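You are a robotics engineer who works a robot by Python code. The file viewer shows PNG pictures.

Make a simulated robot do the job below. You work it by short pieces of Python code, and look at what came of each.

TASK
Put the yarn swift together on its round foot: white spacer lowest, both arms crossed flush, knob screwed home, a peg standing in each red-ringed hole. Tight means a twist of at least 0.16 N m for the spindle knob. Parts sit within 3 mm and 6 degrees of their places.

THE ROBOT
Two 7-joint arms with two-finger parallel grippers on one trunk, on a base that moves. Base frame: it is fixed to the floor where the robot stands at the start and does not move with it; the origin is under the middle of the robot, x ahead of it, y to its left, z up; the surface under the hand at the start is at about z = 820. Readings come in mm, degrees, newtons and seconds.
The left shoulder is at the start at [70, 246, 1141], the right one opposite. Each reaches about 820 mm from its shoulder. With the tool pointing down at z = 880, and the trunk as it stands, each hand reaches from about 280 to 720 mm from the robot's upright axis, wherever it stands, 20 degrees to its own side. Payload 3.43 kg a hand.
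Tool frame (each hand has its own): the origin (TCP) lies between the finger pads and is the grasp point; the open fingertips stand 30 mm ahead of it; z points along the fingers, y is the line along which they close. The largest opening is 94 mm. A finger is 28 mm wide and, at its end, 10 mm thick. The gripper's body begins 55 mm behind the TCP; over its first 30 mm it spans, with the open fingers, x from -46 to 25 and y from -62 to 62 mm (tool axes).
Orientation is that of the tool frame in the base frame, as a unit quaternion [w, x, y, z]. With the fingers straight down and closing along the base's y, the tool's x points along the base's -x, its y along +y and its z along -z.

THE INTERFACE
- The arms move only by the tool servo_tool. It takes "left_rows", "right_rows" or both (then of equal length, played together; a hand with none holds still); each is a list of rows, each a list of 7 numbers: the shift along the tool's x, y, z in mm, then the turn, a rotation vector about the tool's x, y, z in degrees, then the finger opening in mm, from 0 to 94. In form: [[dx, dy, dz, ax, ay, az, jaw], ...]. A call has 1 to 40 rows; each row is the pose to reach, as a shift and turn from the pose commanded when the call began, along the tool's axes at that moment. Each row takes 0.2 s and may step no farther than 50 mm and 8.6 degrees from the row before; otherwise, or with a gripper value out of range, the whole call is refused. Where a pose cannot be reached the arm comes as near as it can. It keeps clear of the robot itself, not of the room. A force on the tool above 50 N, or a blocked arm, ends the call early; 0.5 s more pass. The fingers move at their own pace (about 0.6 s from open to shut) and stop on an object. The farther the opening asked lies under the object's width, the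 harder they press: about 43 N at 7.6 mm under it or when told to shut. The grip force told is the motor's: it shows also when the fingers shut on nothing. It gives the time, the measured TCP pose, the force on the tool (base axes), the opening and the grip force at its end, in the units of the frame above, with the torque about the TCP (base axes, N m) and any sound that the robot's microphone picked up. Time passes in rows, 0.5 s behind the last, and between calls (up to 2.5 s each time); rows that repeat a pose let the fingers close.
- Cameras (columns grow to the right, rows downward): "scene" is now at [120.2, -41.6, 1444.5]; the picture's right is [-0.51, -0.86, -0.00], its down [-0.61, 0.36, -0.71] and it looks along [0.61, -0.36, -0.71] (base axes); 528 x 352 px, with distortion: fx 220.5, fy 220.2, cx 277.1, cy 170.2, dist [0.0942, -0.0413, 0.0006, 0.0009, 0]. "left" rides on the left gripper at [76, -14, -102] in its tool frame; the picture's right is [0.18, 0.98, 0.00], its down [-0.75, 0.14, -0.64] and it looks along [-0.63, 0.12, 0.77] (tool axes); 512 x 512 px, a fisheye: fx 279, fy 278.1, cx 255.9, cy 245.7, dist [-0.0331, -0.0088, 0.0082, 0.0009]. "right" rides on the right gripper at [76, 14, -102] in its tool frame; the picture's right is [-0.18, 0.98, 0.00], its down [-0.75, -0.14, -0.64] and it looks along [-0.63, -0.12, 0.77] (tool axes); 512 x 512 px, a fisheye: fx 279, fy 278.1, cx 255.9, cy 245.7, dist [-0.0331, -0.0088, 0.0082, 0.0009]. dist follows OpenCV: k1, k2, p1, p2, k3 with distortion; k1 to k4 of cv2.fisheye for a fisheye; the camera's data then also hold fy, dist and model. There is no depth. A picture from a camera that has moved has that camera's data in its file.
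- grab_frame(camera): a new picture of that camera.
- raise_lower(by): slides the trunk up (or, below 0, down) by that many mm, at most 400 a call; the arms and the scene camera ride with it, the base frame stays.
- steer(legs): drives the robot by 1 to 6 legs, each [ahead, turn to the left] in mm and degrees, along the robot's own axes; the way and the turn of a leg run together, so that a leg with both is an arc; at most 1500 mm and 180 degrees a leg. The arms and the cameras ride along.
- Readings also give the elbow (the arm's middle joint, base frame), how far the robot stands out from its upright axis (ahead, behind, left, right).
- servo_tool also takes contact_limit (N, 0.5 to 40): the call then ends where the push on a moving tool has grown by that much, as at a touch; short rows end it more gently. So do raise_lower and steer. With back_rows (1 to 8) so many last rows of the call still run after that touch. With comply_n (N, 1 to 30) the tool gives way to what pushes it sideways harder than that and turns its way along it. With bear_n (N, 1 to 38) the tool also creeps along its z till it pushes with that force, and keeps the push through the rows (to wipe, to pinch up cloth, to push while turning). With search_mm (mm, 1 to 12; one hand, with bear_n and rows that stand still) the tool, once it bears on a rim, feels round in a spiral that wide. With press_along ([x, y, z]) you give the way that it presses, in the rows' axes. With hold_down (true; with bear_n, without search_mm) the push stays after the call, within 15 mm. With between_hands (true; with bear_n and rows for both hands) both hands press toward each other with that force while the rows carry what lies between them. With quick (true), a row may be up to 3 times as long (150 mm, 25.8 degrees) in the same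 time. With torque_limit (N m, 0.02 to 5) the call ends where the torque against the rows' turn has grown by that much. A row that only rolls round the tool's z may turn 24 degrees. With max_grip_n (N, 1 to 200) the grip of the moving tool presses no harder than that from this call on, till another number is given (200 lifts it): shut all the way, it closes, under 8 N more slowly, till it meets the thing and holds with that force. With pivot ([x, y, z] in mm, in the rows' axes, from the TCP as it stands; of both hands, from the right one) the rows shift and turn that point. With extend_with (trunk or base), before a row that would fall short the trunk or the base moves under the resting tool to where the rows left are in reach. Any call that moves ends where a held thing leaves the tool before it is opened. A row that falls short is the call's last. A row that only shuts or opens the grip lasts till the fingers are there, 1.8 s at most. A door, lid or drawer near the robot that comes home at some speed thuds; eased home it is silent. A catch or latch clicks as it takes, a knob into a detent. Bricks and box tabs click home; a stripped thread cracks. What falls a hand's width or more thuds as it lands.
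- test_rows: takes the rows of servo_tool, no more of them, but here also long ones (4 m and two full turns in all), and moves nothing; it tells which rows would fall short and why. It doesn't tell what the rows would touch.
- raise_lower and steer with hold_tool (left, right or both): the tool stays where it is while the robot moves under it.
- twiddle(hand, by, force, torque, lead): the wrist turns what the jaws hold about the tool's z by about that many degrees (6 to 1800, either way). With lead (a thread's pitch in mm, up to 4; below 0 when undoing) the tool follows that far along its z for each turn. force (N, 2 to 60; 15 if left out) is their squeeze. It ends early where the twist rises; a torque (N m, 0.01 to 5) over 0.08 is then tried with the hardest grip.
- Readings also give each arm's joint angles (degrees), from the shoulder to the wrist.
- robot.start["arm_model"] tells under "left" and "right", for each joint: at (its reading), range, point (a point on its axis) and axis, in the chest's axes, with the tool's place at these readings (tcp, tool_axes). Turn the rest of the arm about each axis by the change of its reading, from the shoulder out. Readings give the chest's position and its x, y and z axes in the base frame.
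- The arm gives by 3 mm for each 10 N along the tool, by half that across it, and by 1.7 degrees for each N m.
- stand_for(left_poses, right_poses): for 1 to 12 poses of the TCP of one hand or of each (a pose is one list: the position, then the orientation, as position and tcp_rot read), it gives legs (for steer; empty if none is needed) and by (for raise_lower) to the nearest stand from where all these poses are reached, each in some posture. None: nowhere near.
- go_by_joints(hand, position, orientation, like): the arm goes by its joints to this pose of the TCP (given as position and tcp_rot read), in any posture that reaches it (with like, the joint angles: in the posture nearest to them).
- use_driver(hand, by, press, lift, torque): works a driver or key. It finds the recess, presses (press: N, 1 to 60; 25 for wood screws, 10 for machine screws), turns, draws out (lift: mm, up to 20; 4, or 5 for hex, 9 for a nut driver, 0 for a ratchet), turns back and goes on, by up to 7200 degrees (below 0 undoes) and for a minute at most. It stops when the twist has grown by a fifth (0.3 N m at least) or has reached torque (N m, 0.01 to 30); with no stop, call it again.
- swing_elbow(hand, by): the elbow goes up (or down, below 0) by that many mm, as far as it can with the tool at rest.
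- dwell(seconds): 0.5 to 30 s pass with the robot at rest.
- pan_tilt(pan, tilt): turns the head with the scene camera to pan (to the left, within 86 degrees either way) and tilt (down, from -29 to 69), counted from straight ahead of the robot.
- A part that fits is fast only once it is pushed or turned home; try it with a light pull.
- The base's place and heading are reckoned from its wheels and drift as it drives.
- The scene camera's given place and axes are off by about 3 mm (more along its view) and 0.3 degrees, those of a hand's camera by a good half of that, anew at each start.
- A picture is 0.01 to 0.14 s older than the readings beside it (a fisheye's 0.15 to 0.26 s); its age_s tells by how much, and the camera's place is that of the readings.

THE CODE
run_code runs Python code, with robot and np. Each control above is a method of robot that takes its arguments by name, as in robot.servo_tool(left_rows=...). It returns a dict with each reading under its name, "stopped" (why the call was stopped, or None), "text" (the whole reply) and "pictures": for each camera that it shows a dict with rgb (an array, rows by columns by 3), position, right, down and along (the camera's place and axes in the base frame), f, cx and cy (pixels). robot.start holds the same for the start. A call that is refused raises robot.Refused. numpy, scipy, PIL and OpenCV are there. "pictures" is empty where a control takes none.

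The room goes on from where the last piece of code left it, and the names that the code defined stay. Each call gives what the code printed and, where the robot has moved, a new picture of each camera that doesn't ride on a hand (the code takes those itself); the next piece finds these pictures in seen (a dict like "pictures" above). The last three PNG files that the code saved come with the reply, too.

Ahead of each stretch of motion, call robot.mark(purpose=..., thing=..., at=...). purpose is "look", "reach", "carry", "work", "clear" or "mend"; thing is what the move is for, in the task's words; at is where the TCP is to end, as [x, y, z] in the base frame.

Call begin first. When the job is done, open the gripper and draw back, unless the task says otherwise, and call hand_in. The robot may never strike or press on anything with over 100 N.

Request:
begin()

```text
The code runs in /workdir/runs/start0.
clock: 0.0
left_position: [452.6, -37.7, 1099.1]
left_tcp_rot: [0.0, 0.0, 1.0, -0.001]
left_wrist_force: [0.0, 0.1, 1.0]
left_moment: [0.01, -0.03, -0.01]
left_opening: 94.0
left_gripper_force: 0.0
left_joint angles: [151.7, -7.2, 42.3, 85.5, 8.7, -81.9, 69.8]
left_elbow: [227.7, 189.2, 1380.1]
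right_position: [318.2, -493.2, 1167.8]
right_tcp_rot: [0.001, 0.0, 1.0, 0.0]
right_wrist_force: [1.0, 0.2, 0.3]
right_moment: [-0.03, -0.02, 0.02]
right_opening: 94.1
right_gripper_force: 0.1
right_joint angles: [169.6, -10.7, -54.9, 109.1, 41.2, -88.3, -32.7]
right_elbow: [139.3, -216.2, 1421.2]
trunk travel left (down, up): [-721.0, 119.0]
robot x, y, heading: [0.3, -1.8, -0.3]
stands out: [509.0, 272.0, 309.0, 556.0]
chest position: [-0.1, 0.5, 1141.0]
chest axes: [[1.0, 0.0, -0.0001], [0.0, 1.0, 0.0001], [0.0001, -0.0001, 1.0]]
head pan, tilt: [-30.6, 45.0]
at 0 s; pictures: scene
```

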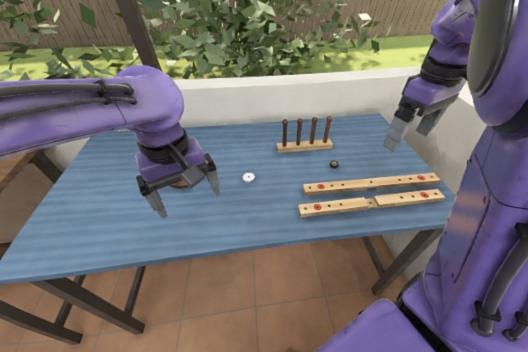

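```python
import numpy as np, cv2
from PIL import Image
print(robot.start.keys())
print(robot.start['arm_model'])
def save(p,name,scale=1,crop=None):
    im=Image.fromarray(p['rgb'])
    if crop: im=im.crop(crop)
    if scale!=1: im=im.resize((int(im.width*scale),int(im.height*scale)),Image.BICUBIC)
    im.save(name)
P={}
for c in ['scene','left','right']:
    r=robot.grab_frame(camera=c)
    P[c]=r['pictures'][c]
    print({k:v for k,v in P[c].items() if k!='rgb'})
    save(P[c],c+'.png',2 if c!='scene' else 3)
```

```text
dict_keys(['stopped', 'text', 'clock', 'left_position', 'left_tcp_rot', 'left_wrist_force', 'left_moment', 'left_opening', 'left_gripper_force', 'left_joint angles', 'left_elbow', 'right_position', 'right_tcp_rot', 'right_wrist_force', 'right_moment', 'right_opening', 'right_gripper_force', 'right_joint angles', 'right_elbow', 'trunk travel left (down, up)', 'robot x, y, heading', 'stands out', 'chest position', 'chest axes', 'head pan, tilt', 'pictures', 'arm_model'])
{'left': {'at': [151.7, -7.19, 42.32, 85.53, 8.73, -81.9, 69.76], 'range': [[-66.0, 170.0], [-23.0, 147.0], [-147.0, 147.0], [2.0, 144.0], [-164.0, 164.0], [-164.0, 164.0], [-172.0, 172.0]], 'point': [[69.9, 177.2, 0.0], [69.9, 246.5, 0.0], [110.7, 235.6, 75.9], [224.1, 190.4, 240.4], [305.8, 115.9, 229.2], [452.7, -37.8, 148.4], [452.7, -37.8, 93.4]], 'axis': [[0.0, -1.0, 0.0001], [-0.8806, 0.0001, 0.4739], [-0.4702, 0.1251, -0.8737], [0.6367, 0.7335, -0.2377], [-0.6459, 0.6758, 0.3551], [-0.8127, -0.2994, 0.4999], [-0.0005, 0.0004, 1.0]], 'slides': [False, False, False, False, False, False, False], 'tcp': [452.8, -37.8, -41.6], 'tool_axes': [[-1.0, 0.0, -0.0005], [0.0, 1.0, -0.0004], [0.0005, -0.0004, -1.0]]}, 'right': {'at': [169.6, -10.72, -54.92, 109.05, 41.16, -88.29, -32.68], 'range':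 [[-66.0, 170.0], [-23.0, 147.0], [-147.0, 147.0], [2.0, 144.0], [-164.0, 164.0], [-164.0, 164.0], [-172.0, 172.0]], 'point': [[69.9, -176.9, 0.1], [69.9, -246.1, 0.1], [85.3, -229.9, 84.1], [138.8, -216.0, 281.3], [203.3, -306.5, 279.7], [317.5, -493.1, 217.9], [317.6, -493.2, 162.9]], 'axis': [[0.0, -1.0, 0.0001], [0.9836, 0.0, -0.1804], [0.1773, 0.1862, 0.9664], [0.7856, 0.5647, -0.2529], [0.5024, -0.8208, -0.2718], [-0.4666, -0.7293, -0.5003], [0.0009, -0.0003, -1.0]], 'slides': [False, False, False, False, False, False, False], 'tcp': [317.7, -493.2, 27.9], 'tool_axes': [[-1.0, -0.0006, -0.0009], [-0.0006, 1.0, -0.0003], [0.0009, -0.0003, -1.0]]}}
{'position': array([ 120.2,  -41.6, 1444.5]), 'right': array([-5.091e-01, -8.607e-01, -1.000e-04]), 'down': array([-0.6083,  0.3598, -0.7074]), 'along': array([ 0.6089, -0.3601, -0.7068]), 'f': 220.5, 'cx': 277.1, 'cy': 170.2, 'fy': 220.2, 'dist': array([ 0.0942, -0.0413,  0.0006,  0.0009,  0.    ]), 'model': 'radial', 'age_s': 0.12}
{'position': array([ 378.4,  -52.2, 1200.3]), 'right': array([-1.842e-01,  9.829e-01,  4.000e-04]), 'down': array([0.7527, 0.1407, 0.6431]), 'along': array([ 0.6321,  0.1188, -0.7658]), 'f': 279.0, 'cx': 255.9, 'cy': 245.7, 'fy': 278.1, 'dist': array([-0.0331, -0.0088,  0.0082,  0.0009]), 'model': 'fisheye', 'age_s': 0.172}
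{'position': array([ 241.3, -479.5, 1270.5]), 'right': array([ 1.841e-01,  9.829e-01, -6.000e-04]), 'down': array([ 0.7539, -0.1407,  0.6418]), 'along': array([ 0.6307, -0.1186, -0.7669]), 'f': 279.0, 'cx': 255.9, 'cy': 245.7, 'fy': 278.1, 'dist': array([-0.0331, -0.0088,  0.0082,  0.0009]), 'model': 'fisheye', 'age_s': 0.246}
at 0 s; pictures: scene.png, left.png, right.png
```

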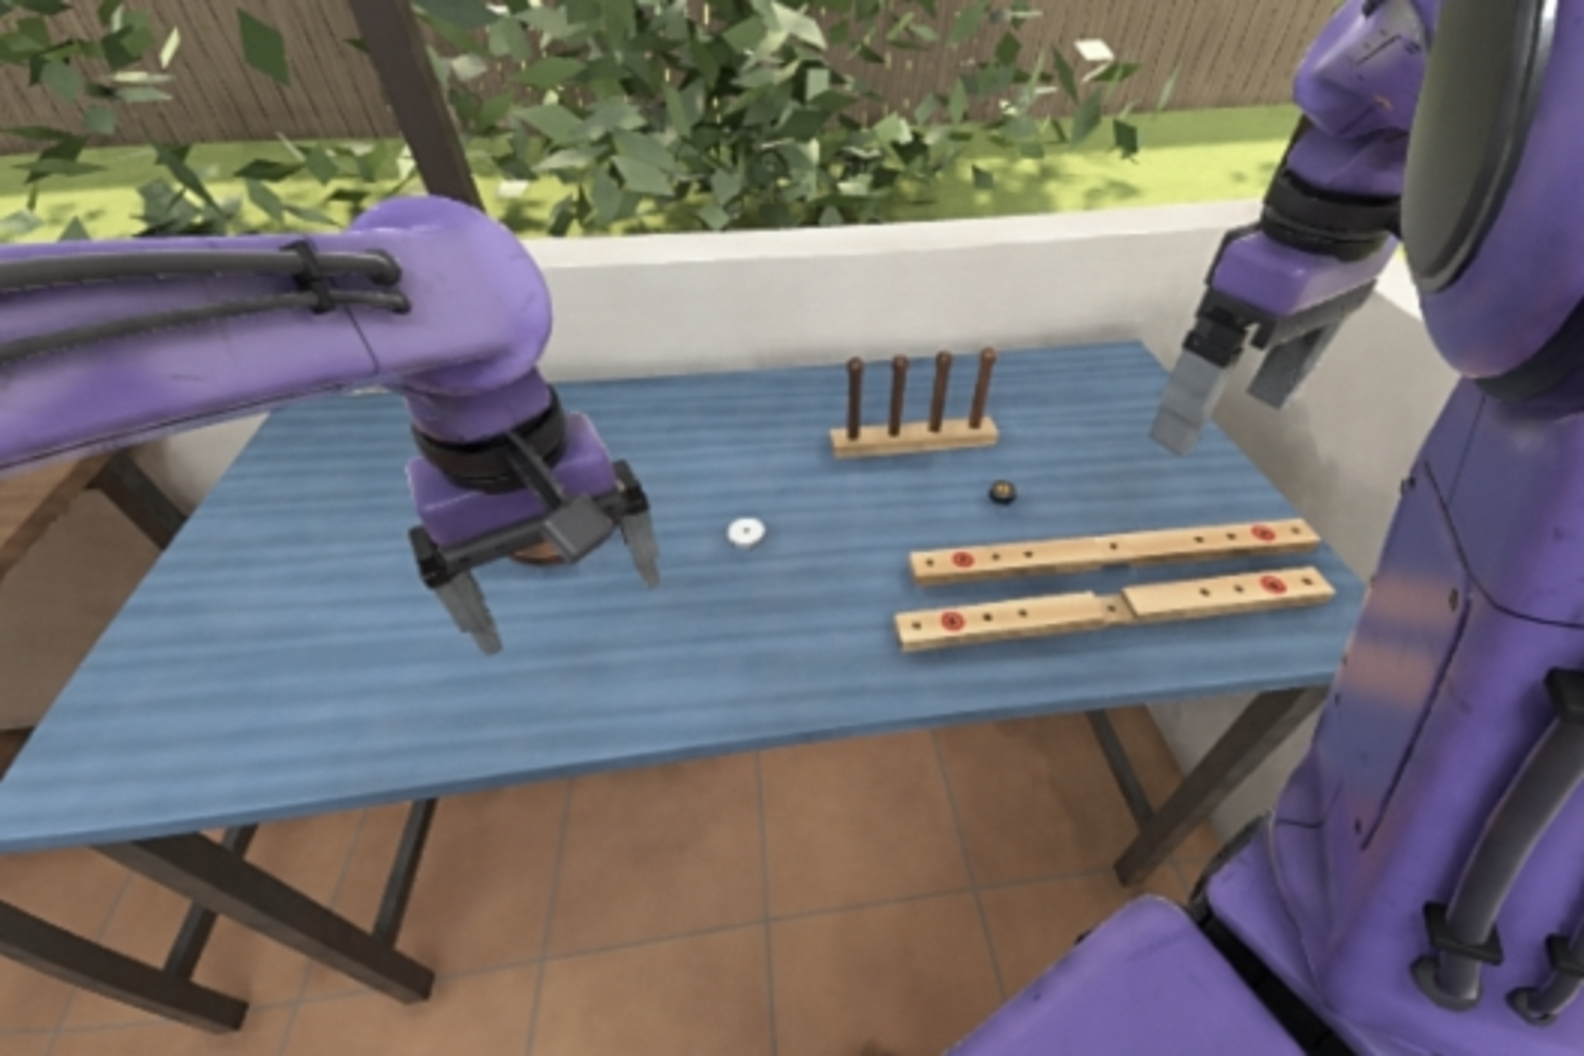

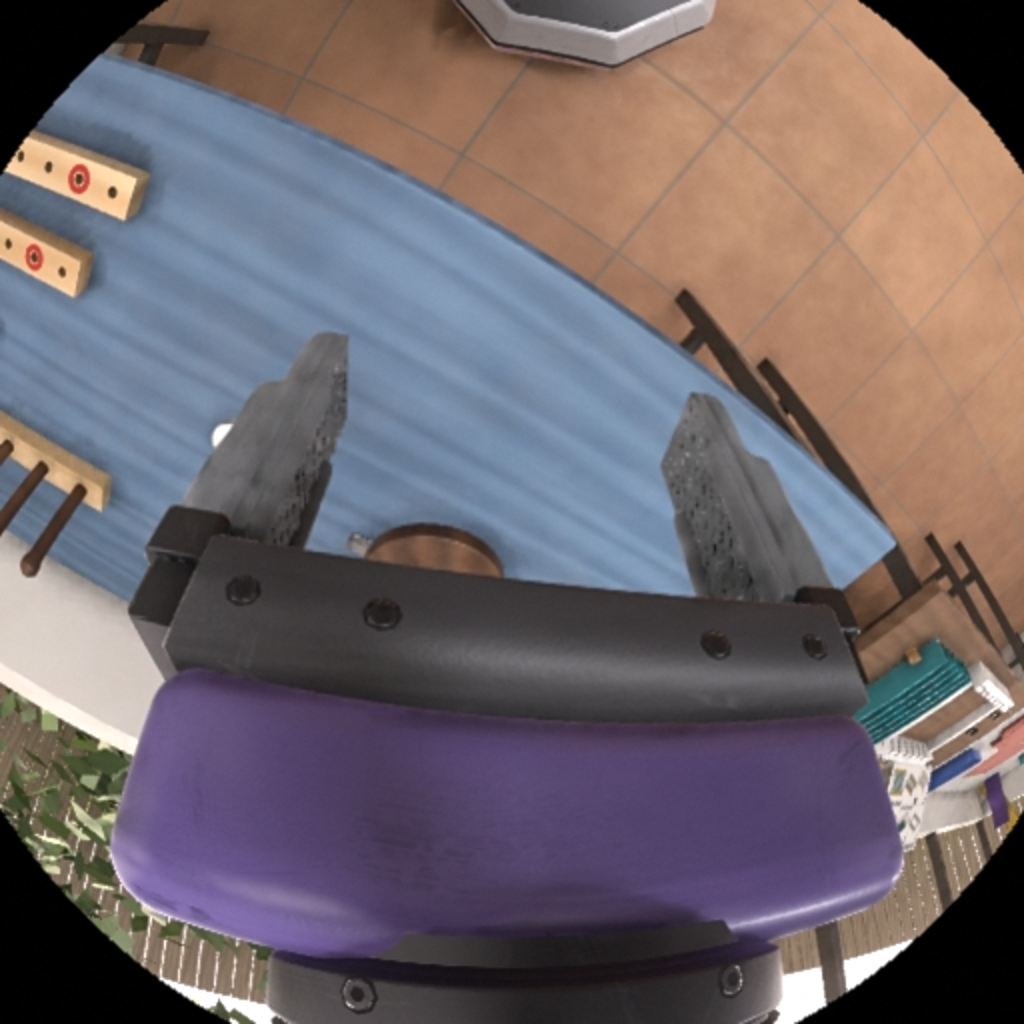

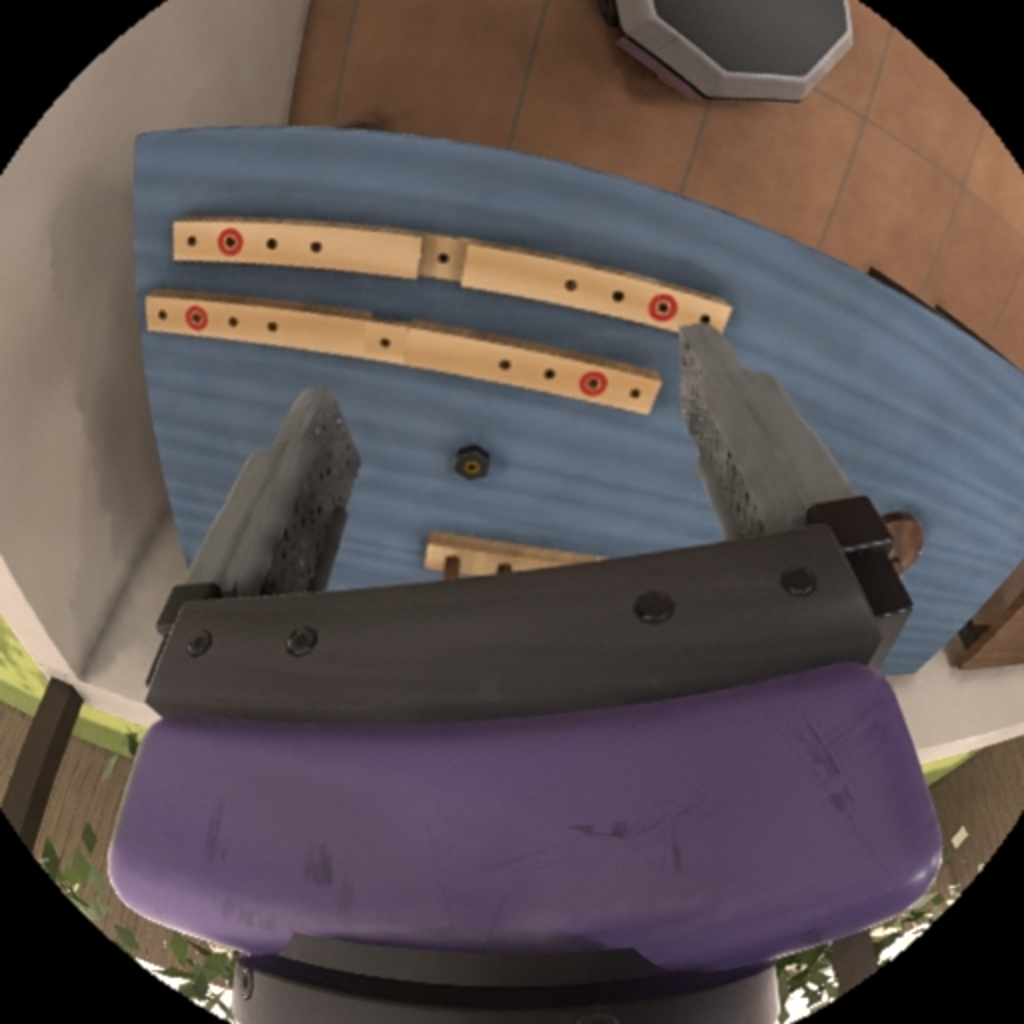

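```python
from scipy.spatial.transform import Rotation as Rot
from scipy.optimize import least_squares
def Kof(p): return np.array([[p['f'],0,p['cx']],[0,p['fy'],p['cy']],[0,0,1.]])
def Rof(p): return np.array([p['right'],p['down'],p['along']],float)
def ray(p,uv):
    uv=np.array(uv,float).reshape(-1,1,2)
    if p['model']=='fisheye': n=cv2.fisheye.undistortPoints(uv,Kof(p),np.array(p['dist'],float))
    else: n=cv2.undistortPointsIter(uv,Kof(p),np.array(p['dist'],float),None,None,(3,100,1e-9))
    n=n.reshape(-1,2); d=np.c_[n,np.ones(len(n))]@Rof(p)
    return d/np.linalg.norm(d,axis=1)[:,None]
def onz(p,uv,z):
    d=ray(p,uv); o=np.array(p['position'],float)
    r=o+d*((z-o[2])/d[:,2])[:,None]
    return r[0] if np.ndim(uv)==1 else r
def proj(p,X):
    X0=np.array(X,float); c=(X0.reshape(-1,3)-p['position'])@Rof(p).T
    k=p['dist']
    if p['model']=='fisheye':
        r=np.hypot(c[:,0],c[:,1]); th=np.arctan2(r,c[:,2])
        td=th*(1+k[0]*th**2+k[1]*th**4+k[2]*th**6+k[3]*th**8)
        x=c[:,0]/np.maximum(r,1e-9)*td; y=c[:,1]/np.maximum(r,1e-9)*td
    else:
        a=c[:,0]/c[:,2]; b=c[:,1]/c[:,2]; r2=a*a+b*b; f=1+k[0]*r2+k[1]*r2**2+k[4]*r2**3
        x=a*f+2*k[2]*a*b+k[3]*(r2+2*a*a); y=b*f+k[2]*(r2+2*b*b)+2*k[3]*a*b
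    o=np.c_[p['f']*x+p['cx'],p['fy']*y+p['cy']]
    return o[0] if X0.ndim==1 else o
def tri(*obs):
    A=np.zeros((3,3));b=np.zeros(3);L=[]
    for p,uv in obs:
        d=ray(p,uv)[0];M=np.eye(3)-np.outer(d,d);A+=M;b+=M@p['position'];L.append((M,p['position']))
    X=np.linalg.solve(A,b)
    return X,[round(float(np.linalg.norm(M@(X-o))),1) for M,o in L]
def avg(cam,n=6):
    ps=[robot.grab_frame(camera=cam)['pictures'][cam] for i in range(n)]
    p=dict(ps[-1]); p['rgb']=np.mean([q['rgb'].astype(float) for q in ps],0).round().astype(np.uint8); return p
from PIL import ImageDraw
def zoom(p,box,s,name,pts=None,step=10):
    x0,y0,x1,y1=box
    im=Image.fromarray(p['rgb']).crop(box).resize(((x1-x0)*s,(y1-y0)*s),Image.BICUBIC)
    d=ImageDraw.Draw(im)
    for x in range((x0//step+1)*step,x1,step):
        X=(x-x0+.5)*s; d.line([X,0,X,8],fill='yellow'); d.text((X+2,8),str(x),fill='yellow')
    for y in range((y0//step+1)*step,y1,step):
        Y=(y-y0+.5)*s; d.line([0,Y,8,Y],fill='yellow'); d.text((10,Y-4),str(y),fill='yellow')
    if pts is not None:
        for u,v in pts:
            X=(u-x0+.5)*s;Y=(v-y0+.5)*s; d.ellipse([X-1.5,Y-1.5,X+1.5,Y+1.5],fill='lime')
    im.save(name)
def ortho(p,c,z,half,res,name=None,grid=10,pts=None):
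    # top view: up = +x, left = +y
    n=int(2*half/res); t=(np.arange(n)+.5)*res-half
    U,V=np.meshgrid(t,t); X=np.c_[c[0]-V.ravel(),c[1]-U.ravel(),np.full(n*n,z)]
    uv=proj(p,X).astype(np.float32)
    im=cv2.remap(p['rgb'],uv[:,0].reshape(n,n),uv[:,1].reshape(n,n),cv2.INTER_CUBIC)
    if name:
        I=Image.fromarray(im); d=ImageDraw.Draw(I)
        for x in np.arange(np.ceil((c[0]-half)/grid)*grid,c[0]+half,grid):
            Y=(c[0]-x+half)/res; d.line([0,Y,8,Y],fill='yellow'); d.text((10,Y-4),'%d'%x,fill='yellow')
        for y in np.arange(np.ceil((c[1]-half)/grid)*grid,c[1]+half,grid):
            Xp=(c[1]-y+half)/res; d.line([Xp,0,Xp,8],fill='yellow'); d.text((Xp+2,8),'%d'%y,fill='yellow')
        if pts is not None:
            for q in pts:
                Y=(c[0]-q[0]+half)/res;Xp=(c[1]-q[1]+half)/res; d.ellipse([Xp-1.5,Y-1.5,Xp+1.5,Y+1.5],fill='lime')
        I.save(name)
    return im
S0=avg('scene');L0=avg('left');R0=avg('right')
zoom(S0,(230,105,360,195),10,'a.png')
zoom(S0,(290,160,455,225),9,'b.png')
zoom(R0,(60,90,380,300),5,'c.png',step=20)
```

```text
at 0 s; pictures: a.png, b.png, c.png
```

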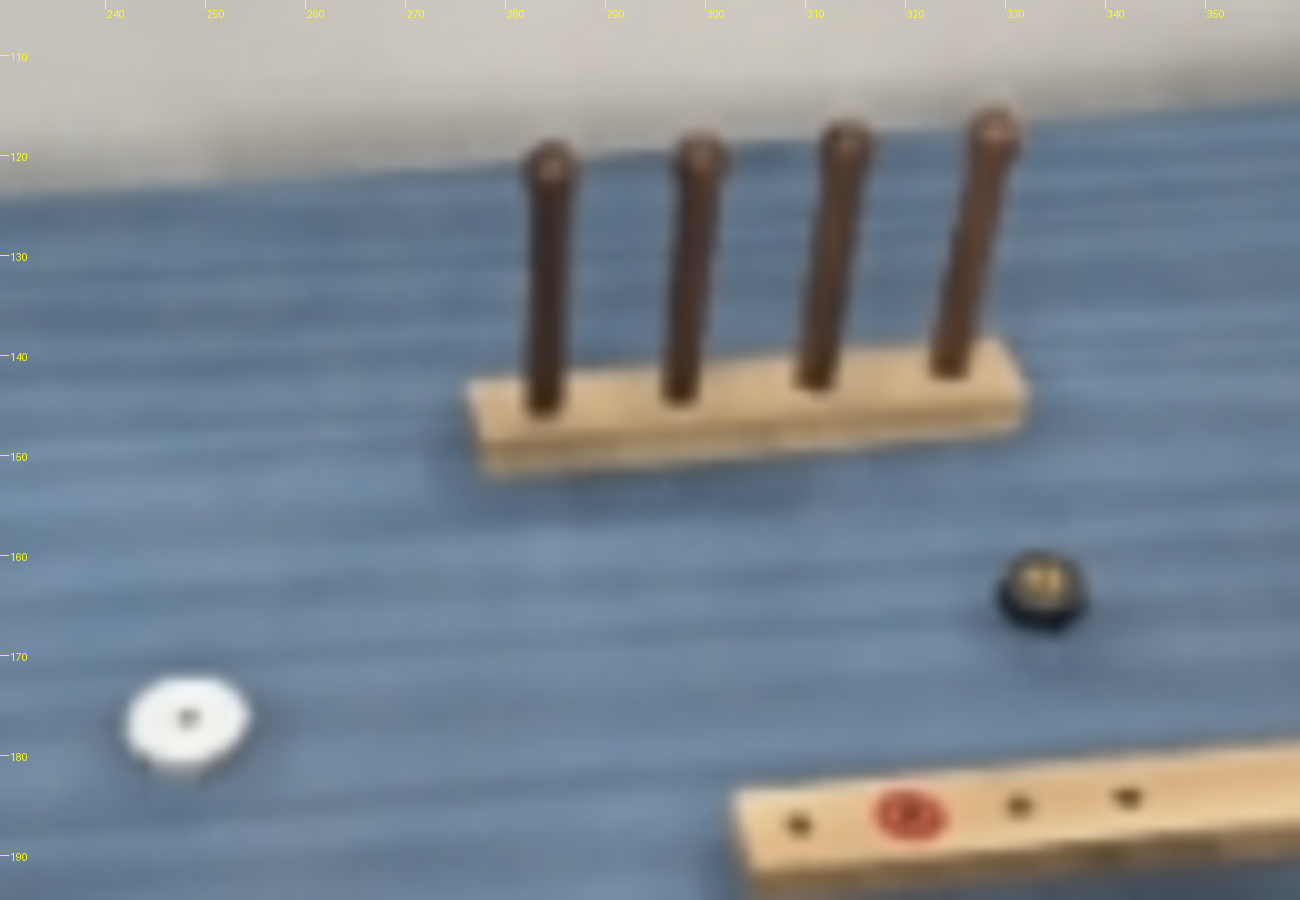

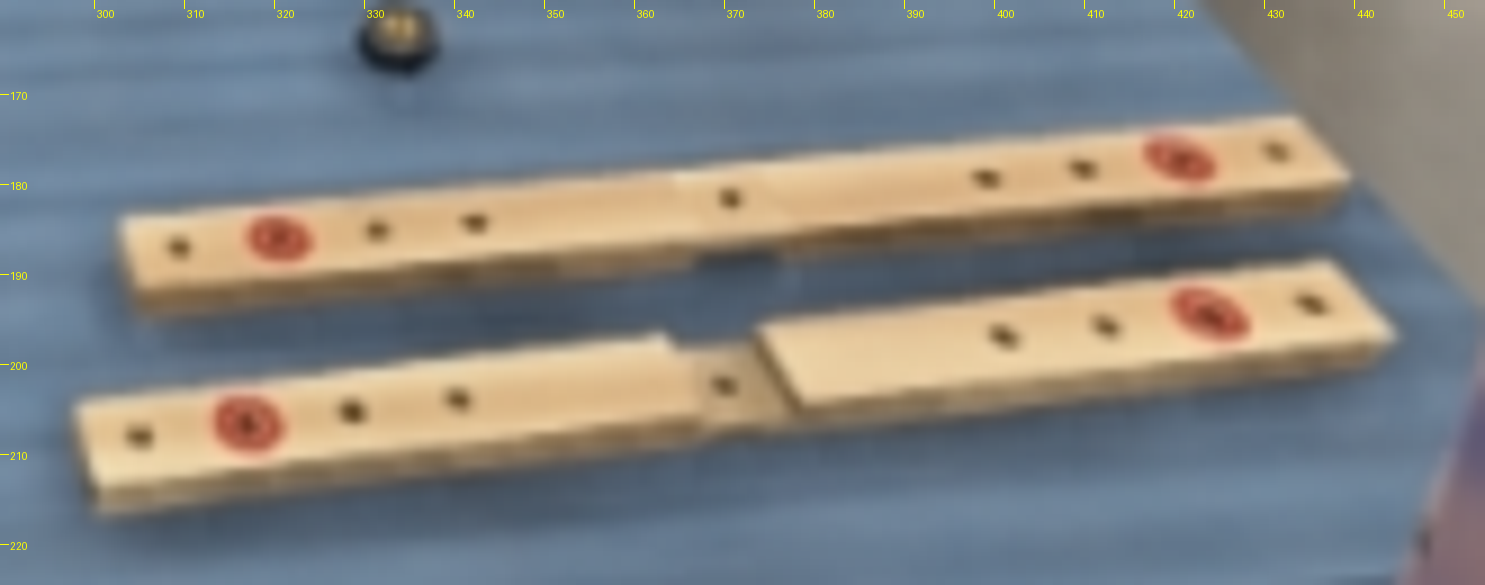

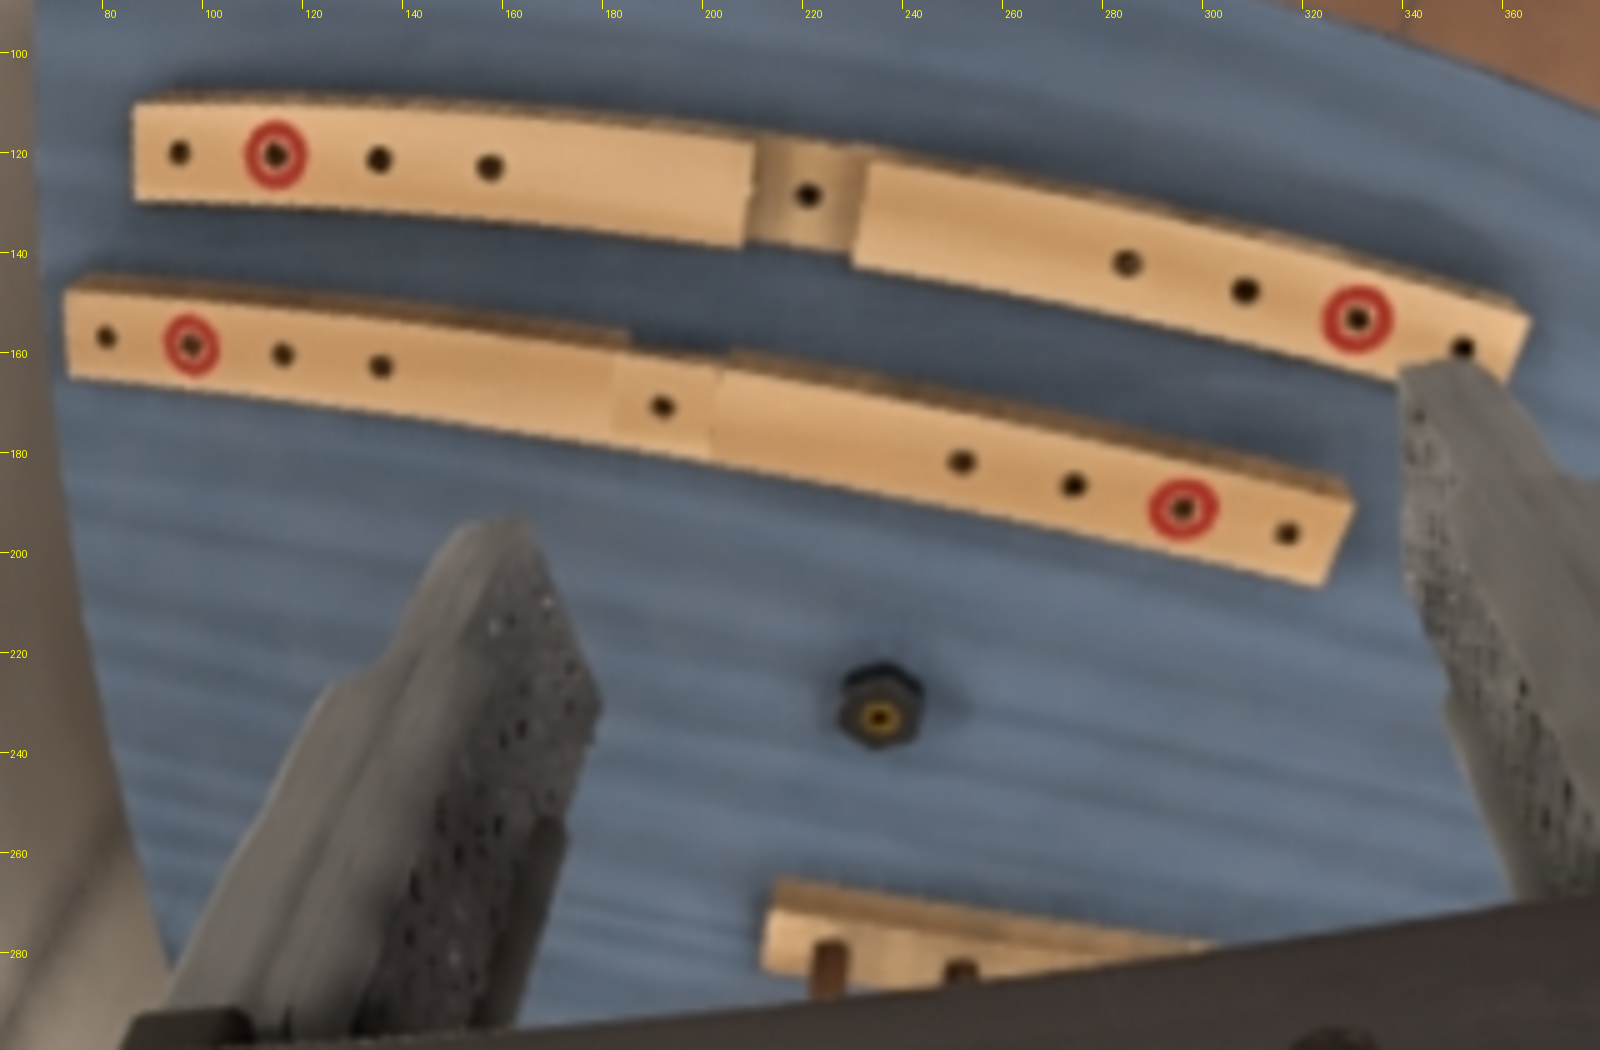

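```python
def blob(p,uv,r=3,ch=0):
    u,v=uv
    for it in range(4):
        iu,iv=int(round(u)),int(round(v)); R=r+2
        w=p['rgb'][iv-R:iv+R+1,iu-R:iu+R+1,ch].astype(float)
        Y,X=np.mgrid[iv-R:iv+R+1,iu-R:iu+R+1]
        m=np.hypot(X-u,Y-v)<=r
        lo=w[m].min(); hi=np.percentile(w[m],85)
        g=np.clip(lo+0.75*(hi-lo)-w,0,None)*m
        u,v=(g*X).sum()/g.sum(),(g*Y).sum()/g.sum()
    return np.array([u,v])
def zp(box,s,pts): return [((x/s)+box[0]-.5,(y/s)+box[1]-.5) for x,y in pts]
sA=zp((290,160),9,[(139,436),(248,424),(352,411),(458,399),(724,385),(1003,337),(1106,326),(1210,315),(1311,304)])
rA=zp((60,90),5,[(1462,348),(1358,319),(1245,291),(1127,263),(808,195),(490,167),(379,160),(276,155),(179,152)])
sB=zp((290,160),9,[(179,247),(280,238),(377,231),(475,223),(730,198),(987,178),(1083,169),(1181,160),(1277,151)])
rB=zp((60,90),5,[(1287,533),(1183,509),(1074,485),(962,462),(662,406),(381,366),(283,354),(192,345),(106,337)])
np.set_printoptions(precision=1,suppress=True,linewidth=150)
HA=[];HB=[]
for S,R,H in((sA,rA,HA),(sB,rB,HB)):
    for s,r in zip(S,R):
        X,e=tri((S0,blob(S0,s,2)),(R0,blob(R0,r,4)));print(X,e);H.append(X)
    print()
print('knob',tri((S0,(333.7,162.3)),(R0,(235.4,233))))
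print('spacer',onz(S0,(248.3,176.2),830))
zoom(L0,(0,50,140,300),5,'a.png')
zoom(L0,(160,240,270,310),10,'b.png')
zoom(S0,(150,160,220,210),14,'c.png')
```

```text
[ 446. -345.  827.] [2.1, 2.1]
[ 429.7 -382.7  827.2] [3.1, 3.1]
[ 414.4 -420.9  826.3] [3.1, 3.1]
[ 398.9 -459.3  826.3] [3.5, 3.5]
[ 358.2 -559.1  815.6] [3.4, 3.4]
[ 318.1 -658.6  827.2] [4.3, 4.3]
[ 302.6 -696.9  826.5] [4.2, 4.2]
[ 286.8 -735.4  825.6] [3.9, 3.9]
[ 271.2 -771.6  827.8] [4.3, 4.3]

[ 513.8 -414.1  825. ] [2.9, 2.9]
[ 497.2 -452.1  825.7] [3.5, 3.5]
[ 481.1 -490.1  824.1] [2.9, 2.9]
[ 464.9 -528.   823.3] [2.9, 2.9]
[ 422.2 -628.1  822.4] [3.8, 3.8]
[ 378.8 -728.6  821. ] [3.6, 3.6]
[ 362.1 -766.2  821.6] [4.0, 4.0]
[ 345.3 -803.3  822.8] [4.1, 4.1]
[ 328.9 -840.4  823.4] [4.6, 4.6]

knob (array([ 576.9, -585. ,  817.4]), [3.3, 3.3])
spacer [ 677.8 -243.1  830. ]
at 0 s; pictures: a.png, b.png, c.png
```

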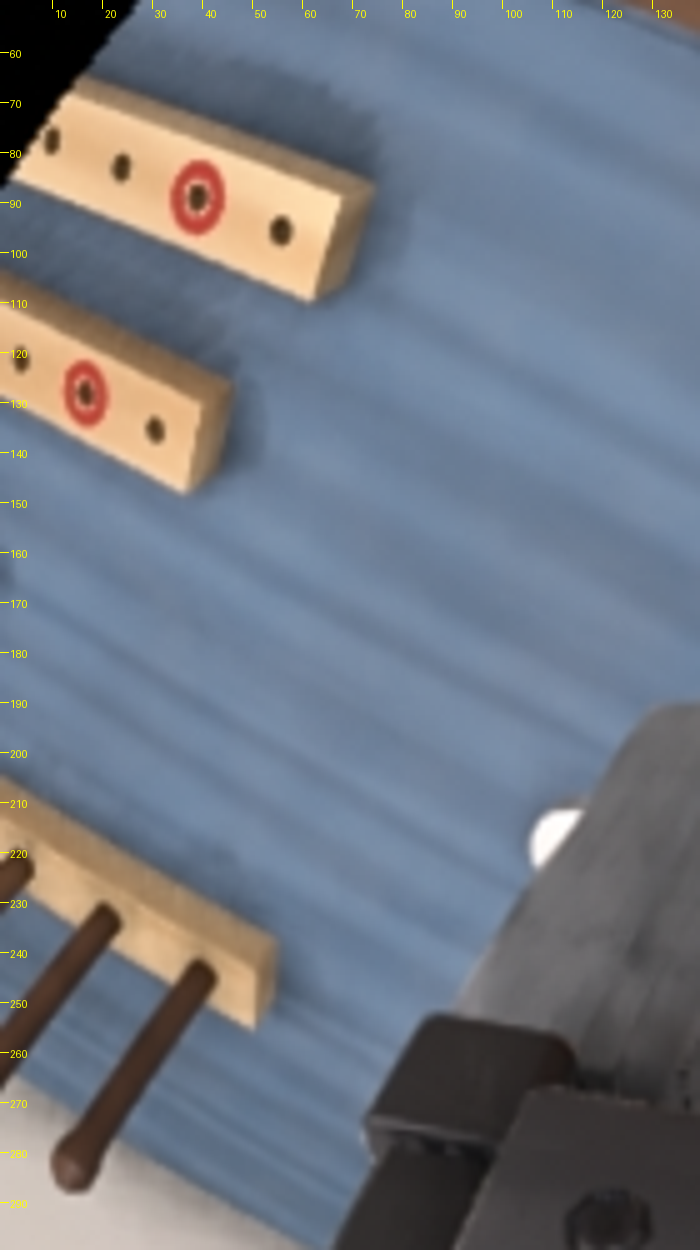

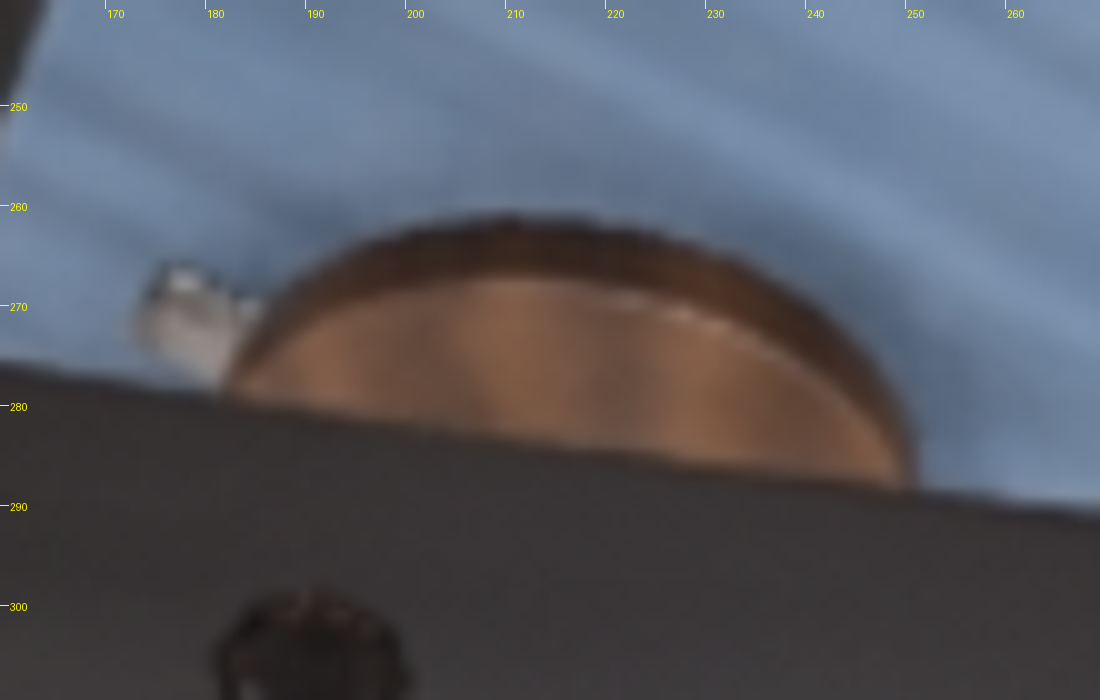

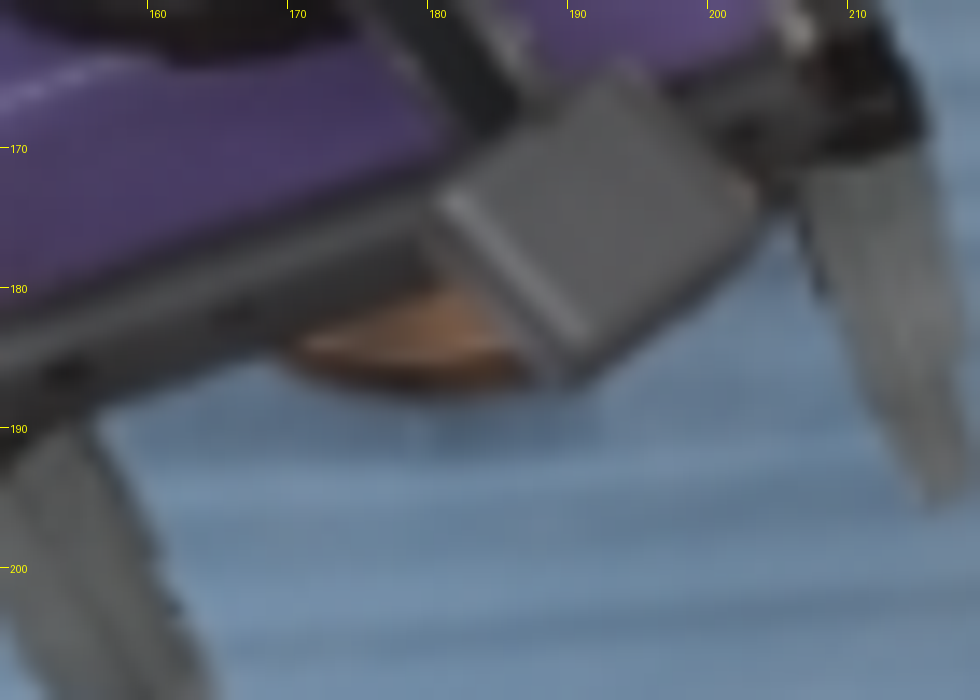

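```python
lA=zp((0,50),5,[(281,231),(197,198),(122,168),(52,140)]); lB=zp((0,50),5,[(155,430),(86,393),(21,359)])
for S,R,L in((sA,rA,lA),(sB,rB,lB)):
    for s,r,l in zip(S,R,L):
        s=blob(S0,s,2);r=blob(R0,r,4)
        print(tri((S0,s),(L0,l)),tri((R0,r),(L0,l)))
print('peg top',tri((S0,(284.5,121)),(L0,(14.4,282.6))),'base',tri((S0,(283.9,144.7)),(L0,(39.5,244))))
for uv in [(284.5,121),(299.6,120),(314.2,118.8),(329,117.6)]: print(onz(S0,uv,940))
print('table',onz(S0,np.array([(0,838),(600,757),(1330,672),(1366,590),(1140,342),(275,412),(0,790)])/3,820))
print('foot',onz(L0,zp((160,240),10,[(300,285),(400,232),(520,213),(700,243),(850,340),(915,440)]),820))
print('trestle feet',onz(S0,np.array([(245,1020),(430,990),(1130,880),(0,910),(170,975),(385,940)])/3,0))
print('base',onz(L0,np.array([(495,45),(610,66),(710,20)])/2,100),onz(R0,np.array([(700,97),(800,100),(850,40),(625,35)])/2,100))
ortho(S0,(550,-250),820,750,1.5,'a.png',grid=100)
```

```text
(array([ 440.6, -338.2,  844.7]), [1.8, 1.8]) (array([ 442.1, -347.8,  834.1]), [1.5, 1.5])
(array([ 426.1, -375.3,  844.2]), [1.8, 1.8]) (array([ 426.2, -385.2,  834. ]), [2.6, 2.6])
(array([ 411.7, -413.2,  842.2]), [1.8, 1.8]) (array([ 411.2, -422.9,  833.3]), [2.6, 2.6])
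(array([ 396.7, -450.2,  842.2]), [1.5, 1.5]) (array([ 395.6, -460.7,  833.1]), [2.6, 2.6])
(array([ 504. , -402.2,  847.7]), [1.2, 1.2]) (array([ 507.8, -416. ,  833.7]), [2.3, 2.3])
(array([ 489.9, -440.6,  845.2]), [0.6, 0.6]) (array([ 491.9, -453.2,  832.7]), [2.4, 2.4])
(array([ 474.3, -477.9,  843.6]), [1.2, 1.2]) (array([ 475.9, -490.6,  832.8]), [2.3, 2.3])
peg top (array([ 750.3, -449.4,  965.4]), [2.5, 2.5]) base (array([ 738.2, -440.9,  860.8]), [1.3, 1.3])
[ 788.  -472.1  940. ]
[ 762.1 -530.   940. ]
[ 738.1 -587.3  940. ]
[ 713.3 -645.4  940. ]
table [[  680.3   468.9   820. ]
 [  483.3     1.3   820. ]
 [  190.7  -684.4   820. ]
 [  235.1  -822.1   820. ]
 [  742.8 -1033.7   820. ]
 [ 1262.4   250.2   820. ]
 [  734.7   476.8   820. ]]
foot [[ 772.4 -110.4  820. ]
 [ 753.9  -91.2  820. ]
 [ 744.4  -68.6  820. ]
 [ 745.6  -34.   820. ]
 [ 766.3   -2.   820. ]
 [ 792.7   15.5  820. ]]
trestle feet [[ 819.7  700.3    0. ]
 [ 703.8  425.8    0. ]
 [ 199.4 -759.3    0. ]
 [1247.  1117.5    0. ]
 [ 962.1  815.8    0. ]
 [ 826.7  484.8    0. ]]
base [[ 249.5 -106.8  100. ]
 [ 245.8  107.3  100. ]
 [  79.   270.7  100. ]] [[ 247.2  -93.8  100. ]
 [ 245.4  143.   100. ]
 [  79.9  296.   100. ]
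 [ 100.3 -229.4  100. ]]
at 0 s; pictures: a.png
```

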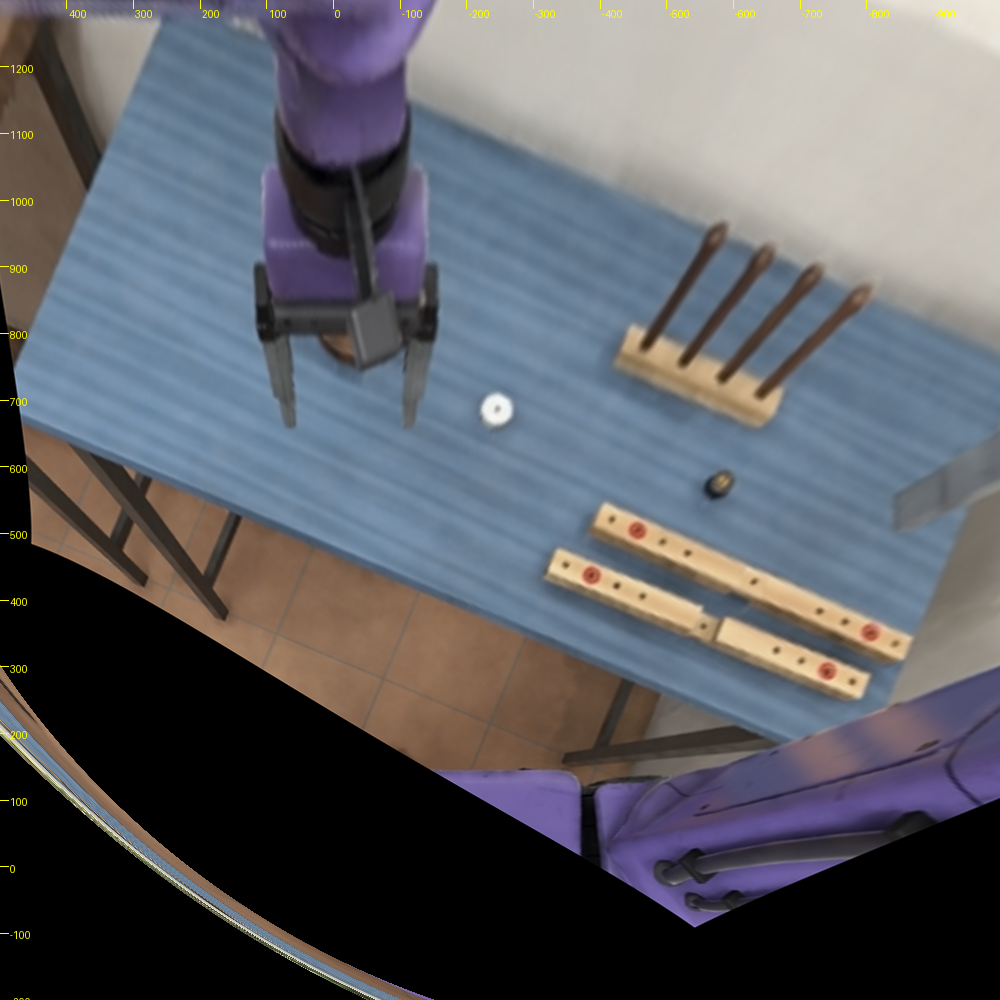

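```python
AM=robot.start['arm_model']
def fk(q,side='right'):
    m=AM[side]; R=np.eye(3); t=np.zeros(3); pts=[]
    for i in range(7):
        a=np.array(m['axis'][i]);a=a/np.linalg.norm(a);p=np.array(m['point'][i])
        pts.append(R@p+t)
        Ri=Rot.from_rotvec(a*np.radians(q[i]-m['at'][i])).as_matrix()
        t=t+R@(p-Ri@p);R=R@Ri
    return R@np.array(m['tcp'])+t,R@np.array(m['tool_axes']).T,pts
def Rdown(yaw):  # yaw 0 = start orientation (camera toward -x)
    return Rot.from_euler('z',yaw,degrees=True).as_matrix()@np.diag([-1.,1,-1])
def q2R(q): return Rot.from_quat([q[1],q[2],q[3],q[0]]).as_matrix()
def R2q(R): x=Rot.from_matrix(R).as_quat(); return [x[3],x[0],x[1],x[2]]
def row(p0,R0_,p,R,j): return [float(v) for v in np.r_[R0_.T@(np.array(p)-p0),np.degrees(Rot.from_matrix(R0_.T@R).as_rotvec()),j]]
p0=np.array(robot.start['right_position']);Rr0=q2R(robot.start['right_tcp_rot'])
def test_stand(x,y,h,cross):
    Rz=Rot.from_euler('z',-h,degrees=True).as_matrix()
    F=np.array([815,-55,0.])
    u=lambda a:np.array([np.cos(np.radians(a)),np.sin(np.radians(a)),0])
    T=[('spacer',[685,-245,852],0),('foot',F+[0,0,950],0),('A',[370,-520,950],-113),('A',[370,-520,852],-113),('A',[370,-520,960],-113),
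       ('footA',F+40*u(cross)+[0,0,900],cross),('B',[435,-588,852],-113),('footB',F+40*u(cross-90)+[0,0,900],cross-90),('knob',[570,-580,852],-50),('foot',F+[0,0,920],0),
       ('peg4',[680,-612,1050],-60)]+[('hole',F+190*u(cross+90*k)+[0,0,1000],0) for k in range(4)]
    rows=[row(p0,Rr0,Rz@(np.array(p,float)-[x,y,0]),Rdown(yw-h),60) for n,p,yw in T]
    r=robot.test_rows(right_rows=rows); print((x,y,h,cross),r['text'])
    S=np.array([x,y,1141])+Rz.T@[70,-246,0]
    print([(n,int(np.linalg.norm(np.array(p)+[0,0,190]-S))) for n,p,yw in T])
test_stand(247,95,22,-38)
test_stand(254,49,22,-38)
test_stand(270,85,18,-38)
q=list(AM['right']['at']);q[3]=2;print(np.linalg.norm(fk(q)[2][5]-fk(q)[2][1]))
```

```text
Traceback (most recent call last):
  File "code5", line 28, in <module>
    test_stand(247,95,22,-38)
    ~~~~~~~~~~^^^^^^^^^^^^^^^
  File "code5", line 25, in test_stand
    r=robot.test_rows(right_rows=rows); print((x,y,h,cross),r['text'])
Refused: row 10 goes too far
at 0 s; pictures: scene
```

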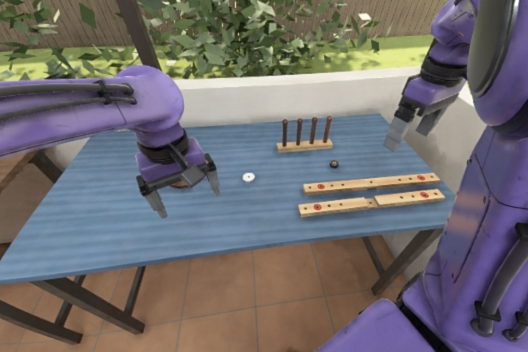

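```python
u=lambda a:np.array([np.cos(np.radians(a)),np.sin(np.radians(a)),0])
def test_stand(x,y,h,cross):
    Rz=Rot.from_euler('z',-h,degrees=True).as_matrix()
    F=np.array([815,-55,0.])
    TT=[[('spacer',[685,-245,852],0),('foot',F+[0,0,950],0),('A',[370,-520,950],-113),('A',[370,-520,852],-113),('A',[370,-520,960],-113),
       ('footA',F-40*u(cross)+[0,0,900],cross)],[('B',[435,-588,852],-113),('footB',F-40*u(cross+90)+[0,0,900],cross+90),('knob',[570,-580,852],-50),('foot',F+[0,0,920],0)],
       [('peg4',[680,-612,950],-60),('peg4',[680,-612,1050],-60)]+[('hole',F+190*u(cross+90*k)+[0,0,1000],0) for k in range(4)]]
    S=np.array([x,y,1141])+Rz.T@[70,-246,0]
    for T in TT:
        rows=[row(p0,Rr0,Rz@(np.array(p,float)-[x,y,0]),Rdown(yw-h),60) for n,p,yw in T]
        r=robot.test_rows(right_rows=rows); print((x,y,h,cross),r['text'])
        print([(n,int(np.linalg.norm(np.array(p)+[0,0,190]-S))) for n,p,yw in T])
test_stand(247,95,22,-38)
test_stand(254,49,22,-38)
q=list(AM['right']['at'])
for e in (2,10,20,30,40,50): q[3]=e;print(e,np.linalg.norm(fk(q)[2][5]-fk(q)[2][1]))
```

```text
(247, 95, 22, -38) right hand would fall short: row 6 (row 6: joint 4 at its end (1 is at the shoulder); short by 369.0 mm and 43.0 degrees; another posture of the arm reaches the last pose; with extend_with the robot looks for a place from which the rows are in reach)
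[('spacer', 328), ('foot', 414), ('A', 414), ('A', 426), ('A', 414), ('footA', 390)]
(247, 95, 22, -38) every row is in reach
[('B', 492), ('footB', 390), ('knob', 511), ('foot', 415)]
(247, 95, 22, -38) every row is in reach
[('peg4', 575), ('peg4', 584), ('hole', 566), ('hole', 567), ('hole', 314), ('hole', 313)]
(254, 49, 22, -38) right hand would fall short: row 3, 4, 5, 6 (row 3: joint 4 at its end (1 is at the shoulder); short by 414.0 mm and 73.0 degrees; another posture of the arm reaches the last pose; with extend_with the robot looks for a place from which the rows are in reach)
[('spacer', 305), ('foot', 415), ('A', 369), ('A', 382), ('A', 369), ('footA', 395)]
(254, 49, 22, -38) every row is in reach
[('B', 446), ('footB', 388), ('knob', 466), ('foot', 416)]
(254, 49, 22, -38) every row is in reach
[('peg4', 532), ('peg4', 541), ('hole', 556), ('hole', 578), ('hole', 336), ('hole', 295)]
2 624.9629640672496
10 626.8235253811498
20 624.8769964565683
30 618.1992972888497
40 606.842056636462
50 590.8931667286934
at 0 s; pictures: scene
```

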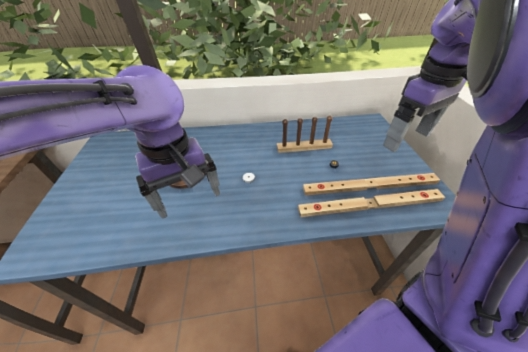

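```python
def polar(pa,pb,S,n):
    a=np.array(pa[:2],float)-S[:2];b=np.array(pb[:2],float)-S[:2]
    ta,tb=np.arctan2(a[1],a[0]),np.arctan2(b[1],b[0]);ra,rb=np.linalg.norm(a),np.linalg.norm(b)
    return [np.r_[S[:2]+(ra+(rb-ra)*s)*np.array([np.cos(ta+(tb-ta)*s),np.sin(ta+(tb-ta)*s)]),pa[2]+(pb[2]-pa[2])*s] for s in np.arange(1,n+1)/n]
x,y,h=246,95,22
Rz=Rot.from_euler('z',-h,degrees=True).as_matrix();S=np.array([x,y,1141])+Rz.T@[70,-246,0];F=np.array([815,-55,0.])
ok=True
for T in ([(F+[0,0,950],0),([339,-592,950],-113),([339,-592,852],-113),([339,-592,1020],-113),(F+40*u(-25)+[0,0,1000],-25)],
          [(F+[0,0,950],-25),([402,-659,950],-113),([402,-659,852],-113),([402,-659,1020],-113),(F+40*u(-115)+[0,0,1000],-115)]):
    W=[T[0]]
    for (a,ya),(b,yb) in zip(T[:-1],T[1:]):
        W+=[(p,ya+(yb-ya)*(i+1)/6) for i,p in enumerate(polar(a,b,S,6))]
    r=robot.test_rows(right_rows=[row(p0,Rr0,Rz@(np.array(p,float)-[x,y,0]),Rdown(yw-h),60) for p,yw in W]);print(r['text']); ok&='every row' in r['text']
if ok:
    robot.mark(purpose='reach',thing='white spacer',at=[727,-243,1168])
    r=robot.steer(legs=[[60,24],[205,-2]]);print(r['text'])
    S1=avg('scene');L1=avg('left');R1=avg('right')
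    save(S1,'a.png',3);save(L1,'b.png',2);save(R1,'c.png',2)
```

```text
every row is in reach
right hand would fall short: row 25 (row 25: the arm would meet the robot's body; short by 56.0 mm and 0.0 degrees; another posture of the arm reaches the last pose; with extend_with the robot looks for a place from which the rows are in reach)
at 0 s; pictures: scene
```

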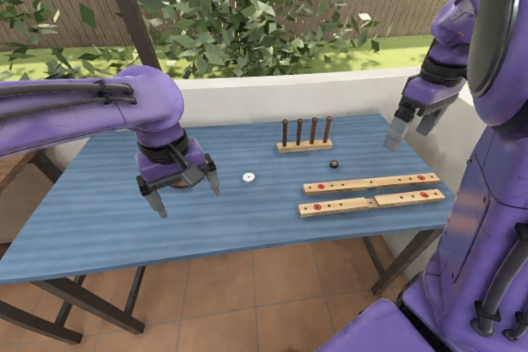

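```python
def tst(T,n=6):
    W=[T[0]]
    for (a,ya),(b,yb) in zip(T[:-1],T[1:]):
        W+=[(p,ya+(yb-ya)*(i+1)/n) for i,p in enumerate(polar(a,b,S,n))]
    return robot.test_rows(right_rows=[row(p0,Rr0,Rz@(np.array(p,float)-[x,y,0]),Rdown(yw-h),60) for p,yw in W])
for yw in (-115,-100,-85,-70,-50,-25,0,20,45,65):
    r=tst([(F+[0,0,950],-25),([402,-659,950],-113),([402,-659,852],-113),([402,-659,1020],-113),(F+40*u(yw)+[0,0,1000],yw),(F+40*u(yw)+[0,0,880],yw)]);print(yw,r['text'][:200])
print(r.keys())
for yw in (-130,-115,-90,-60,60,90):
    r=tst([(F+[0,0,950],0),(F+[0,0,950],yw)]);print(yw,r['text'][:200])
```

```text
-115 right hand would fall short: row 25 (row 25: the arm would meet the robot's body; short by 56.0 mm and 0.0 degrees; another posture of the arm reaches the last pose; with extend_with the robot looks f
-100 every row is in reach
-85 every row is in reach
-70 every row is in reach
-50 every row is in reach
-25 every row is in reach
0 every row is in reach
20 every row is in reach
45 every row is in reach
65 every row is in reach
dict_keys(['stopped', 'text', 'every row is in reach', 'pictures'])
-130 every row is in reach
-115 every row is in reach
-90 every row is in reach
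-60 every row is in reach
60 every row is in reach
90 every row is in reach
at 0 s; pictures: scene
```

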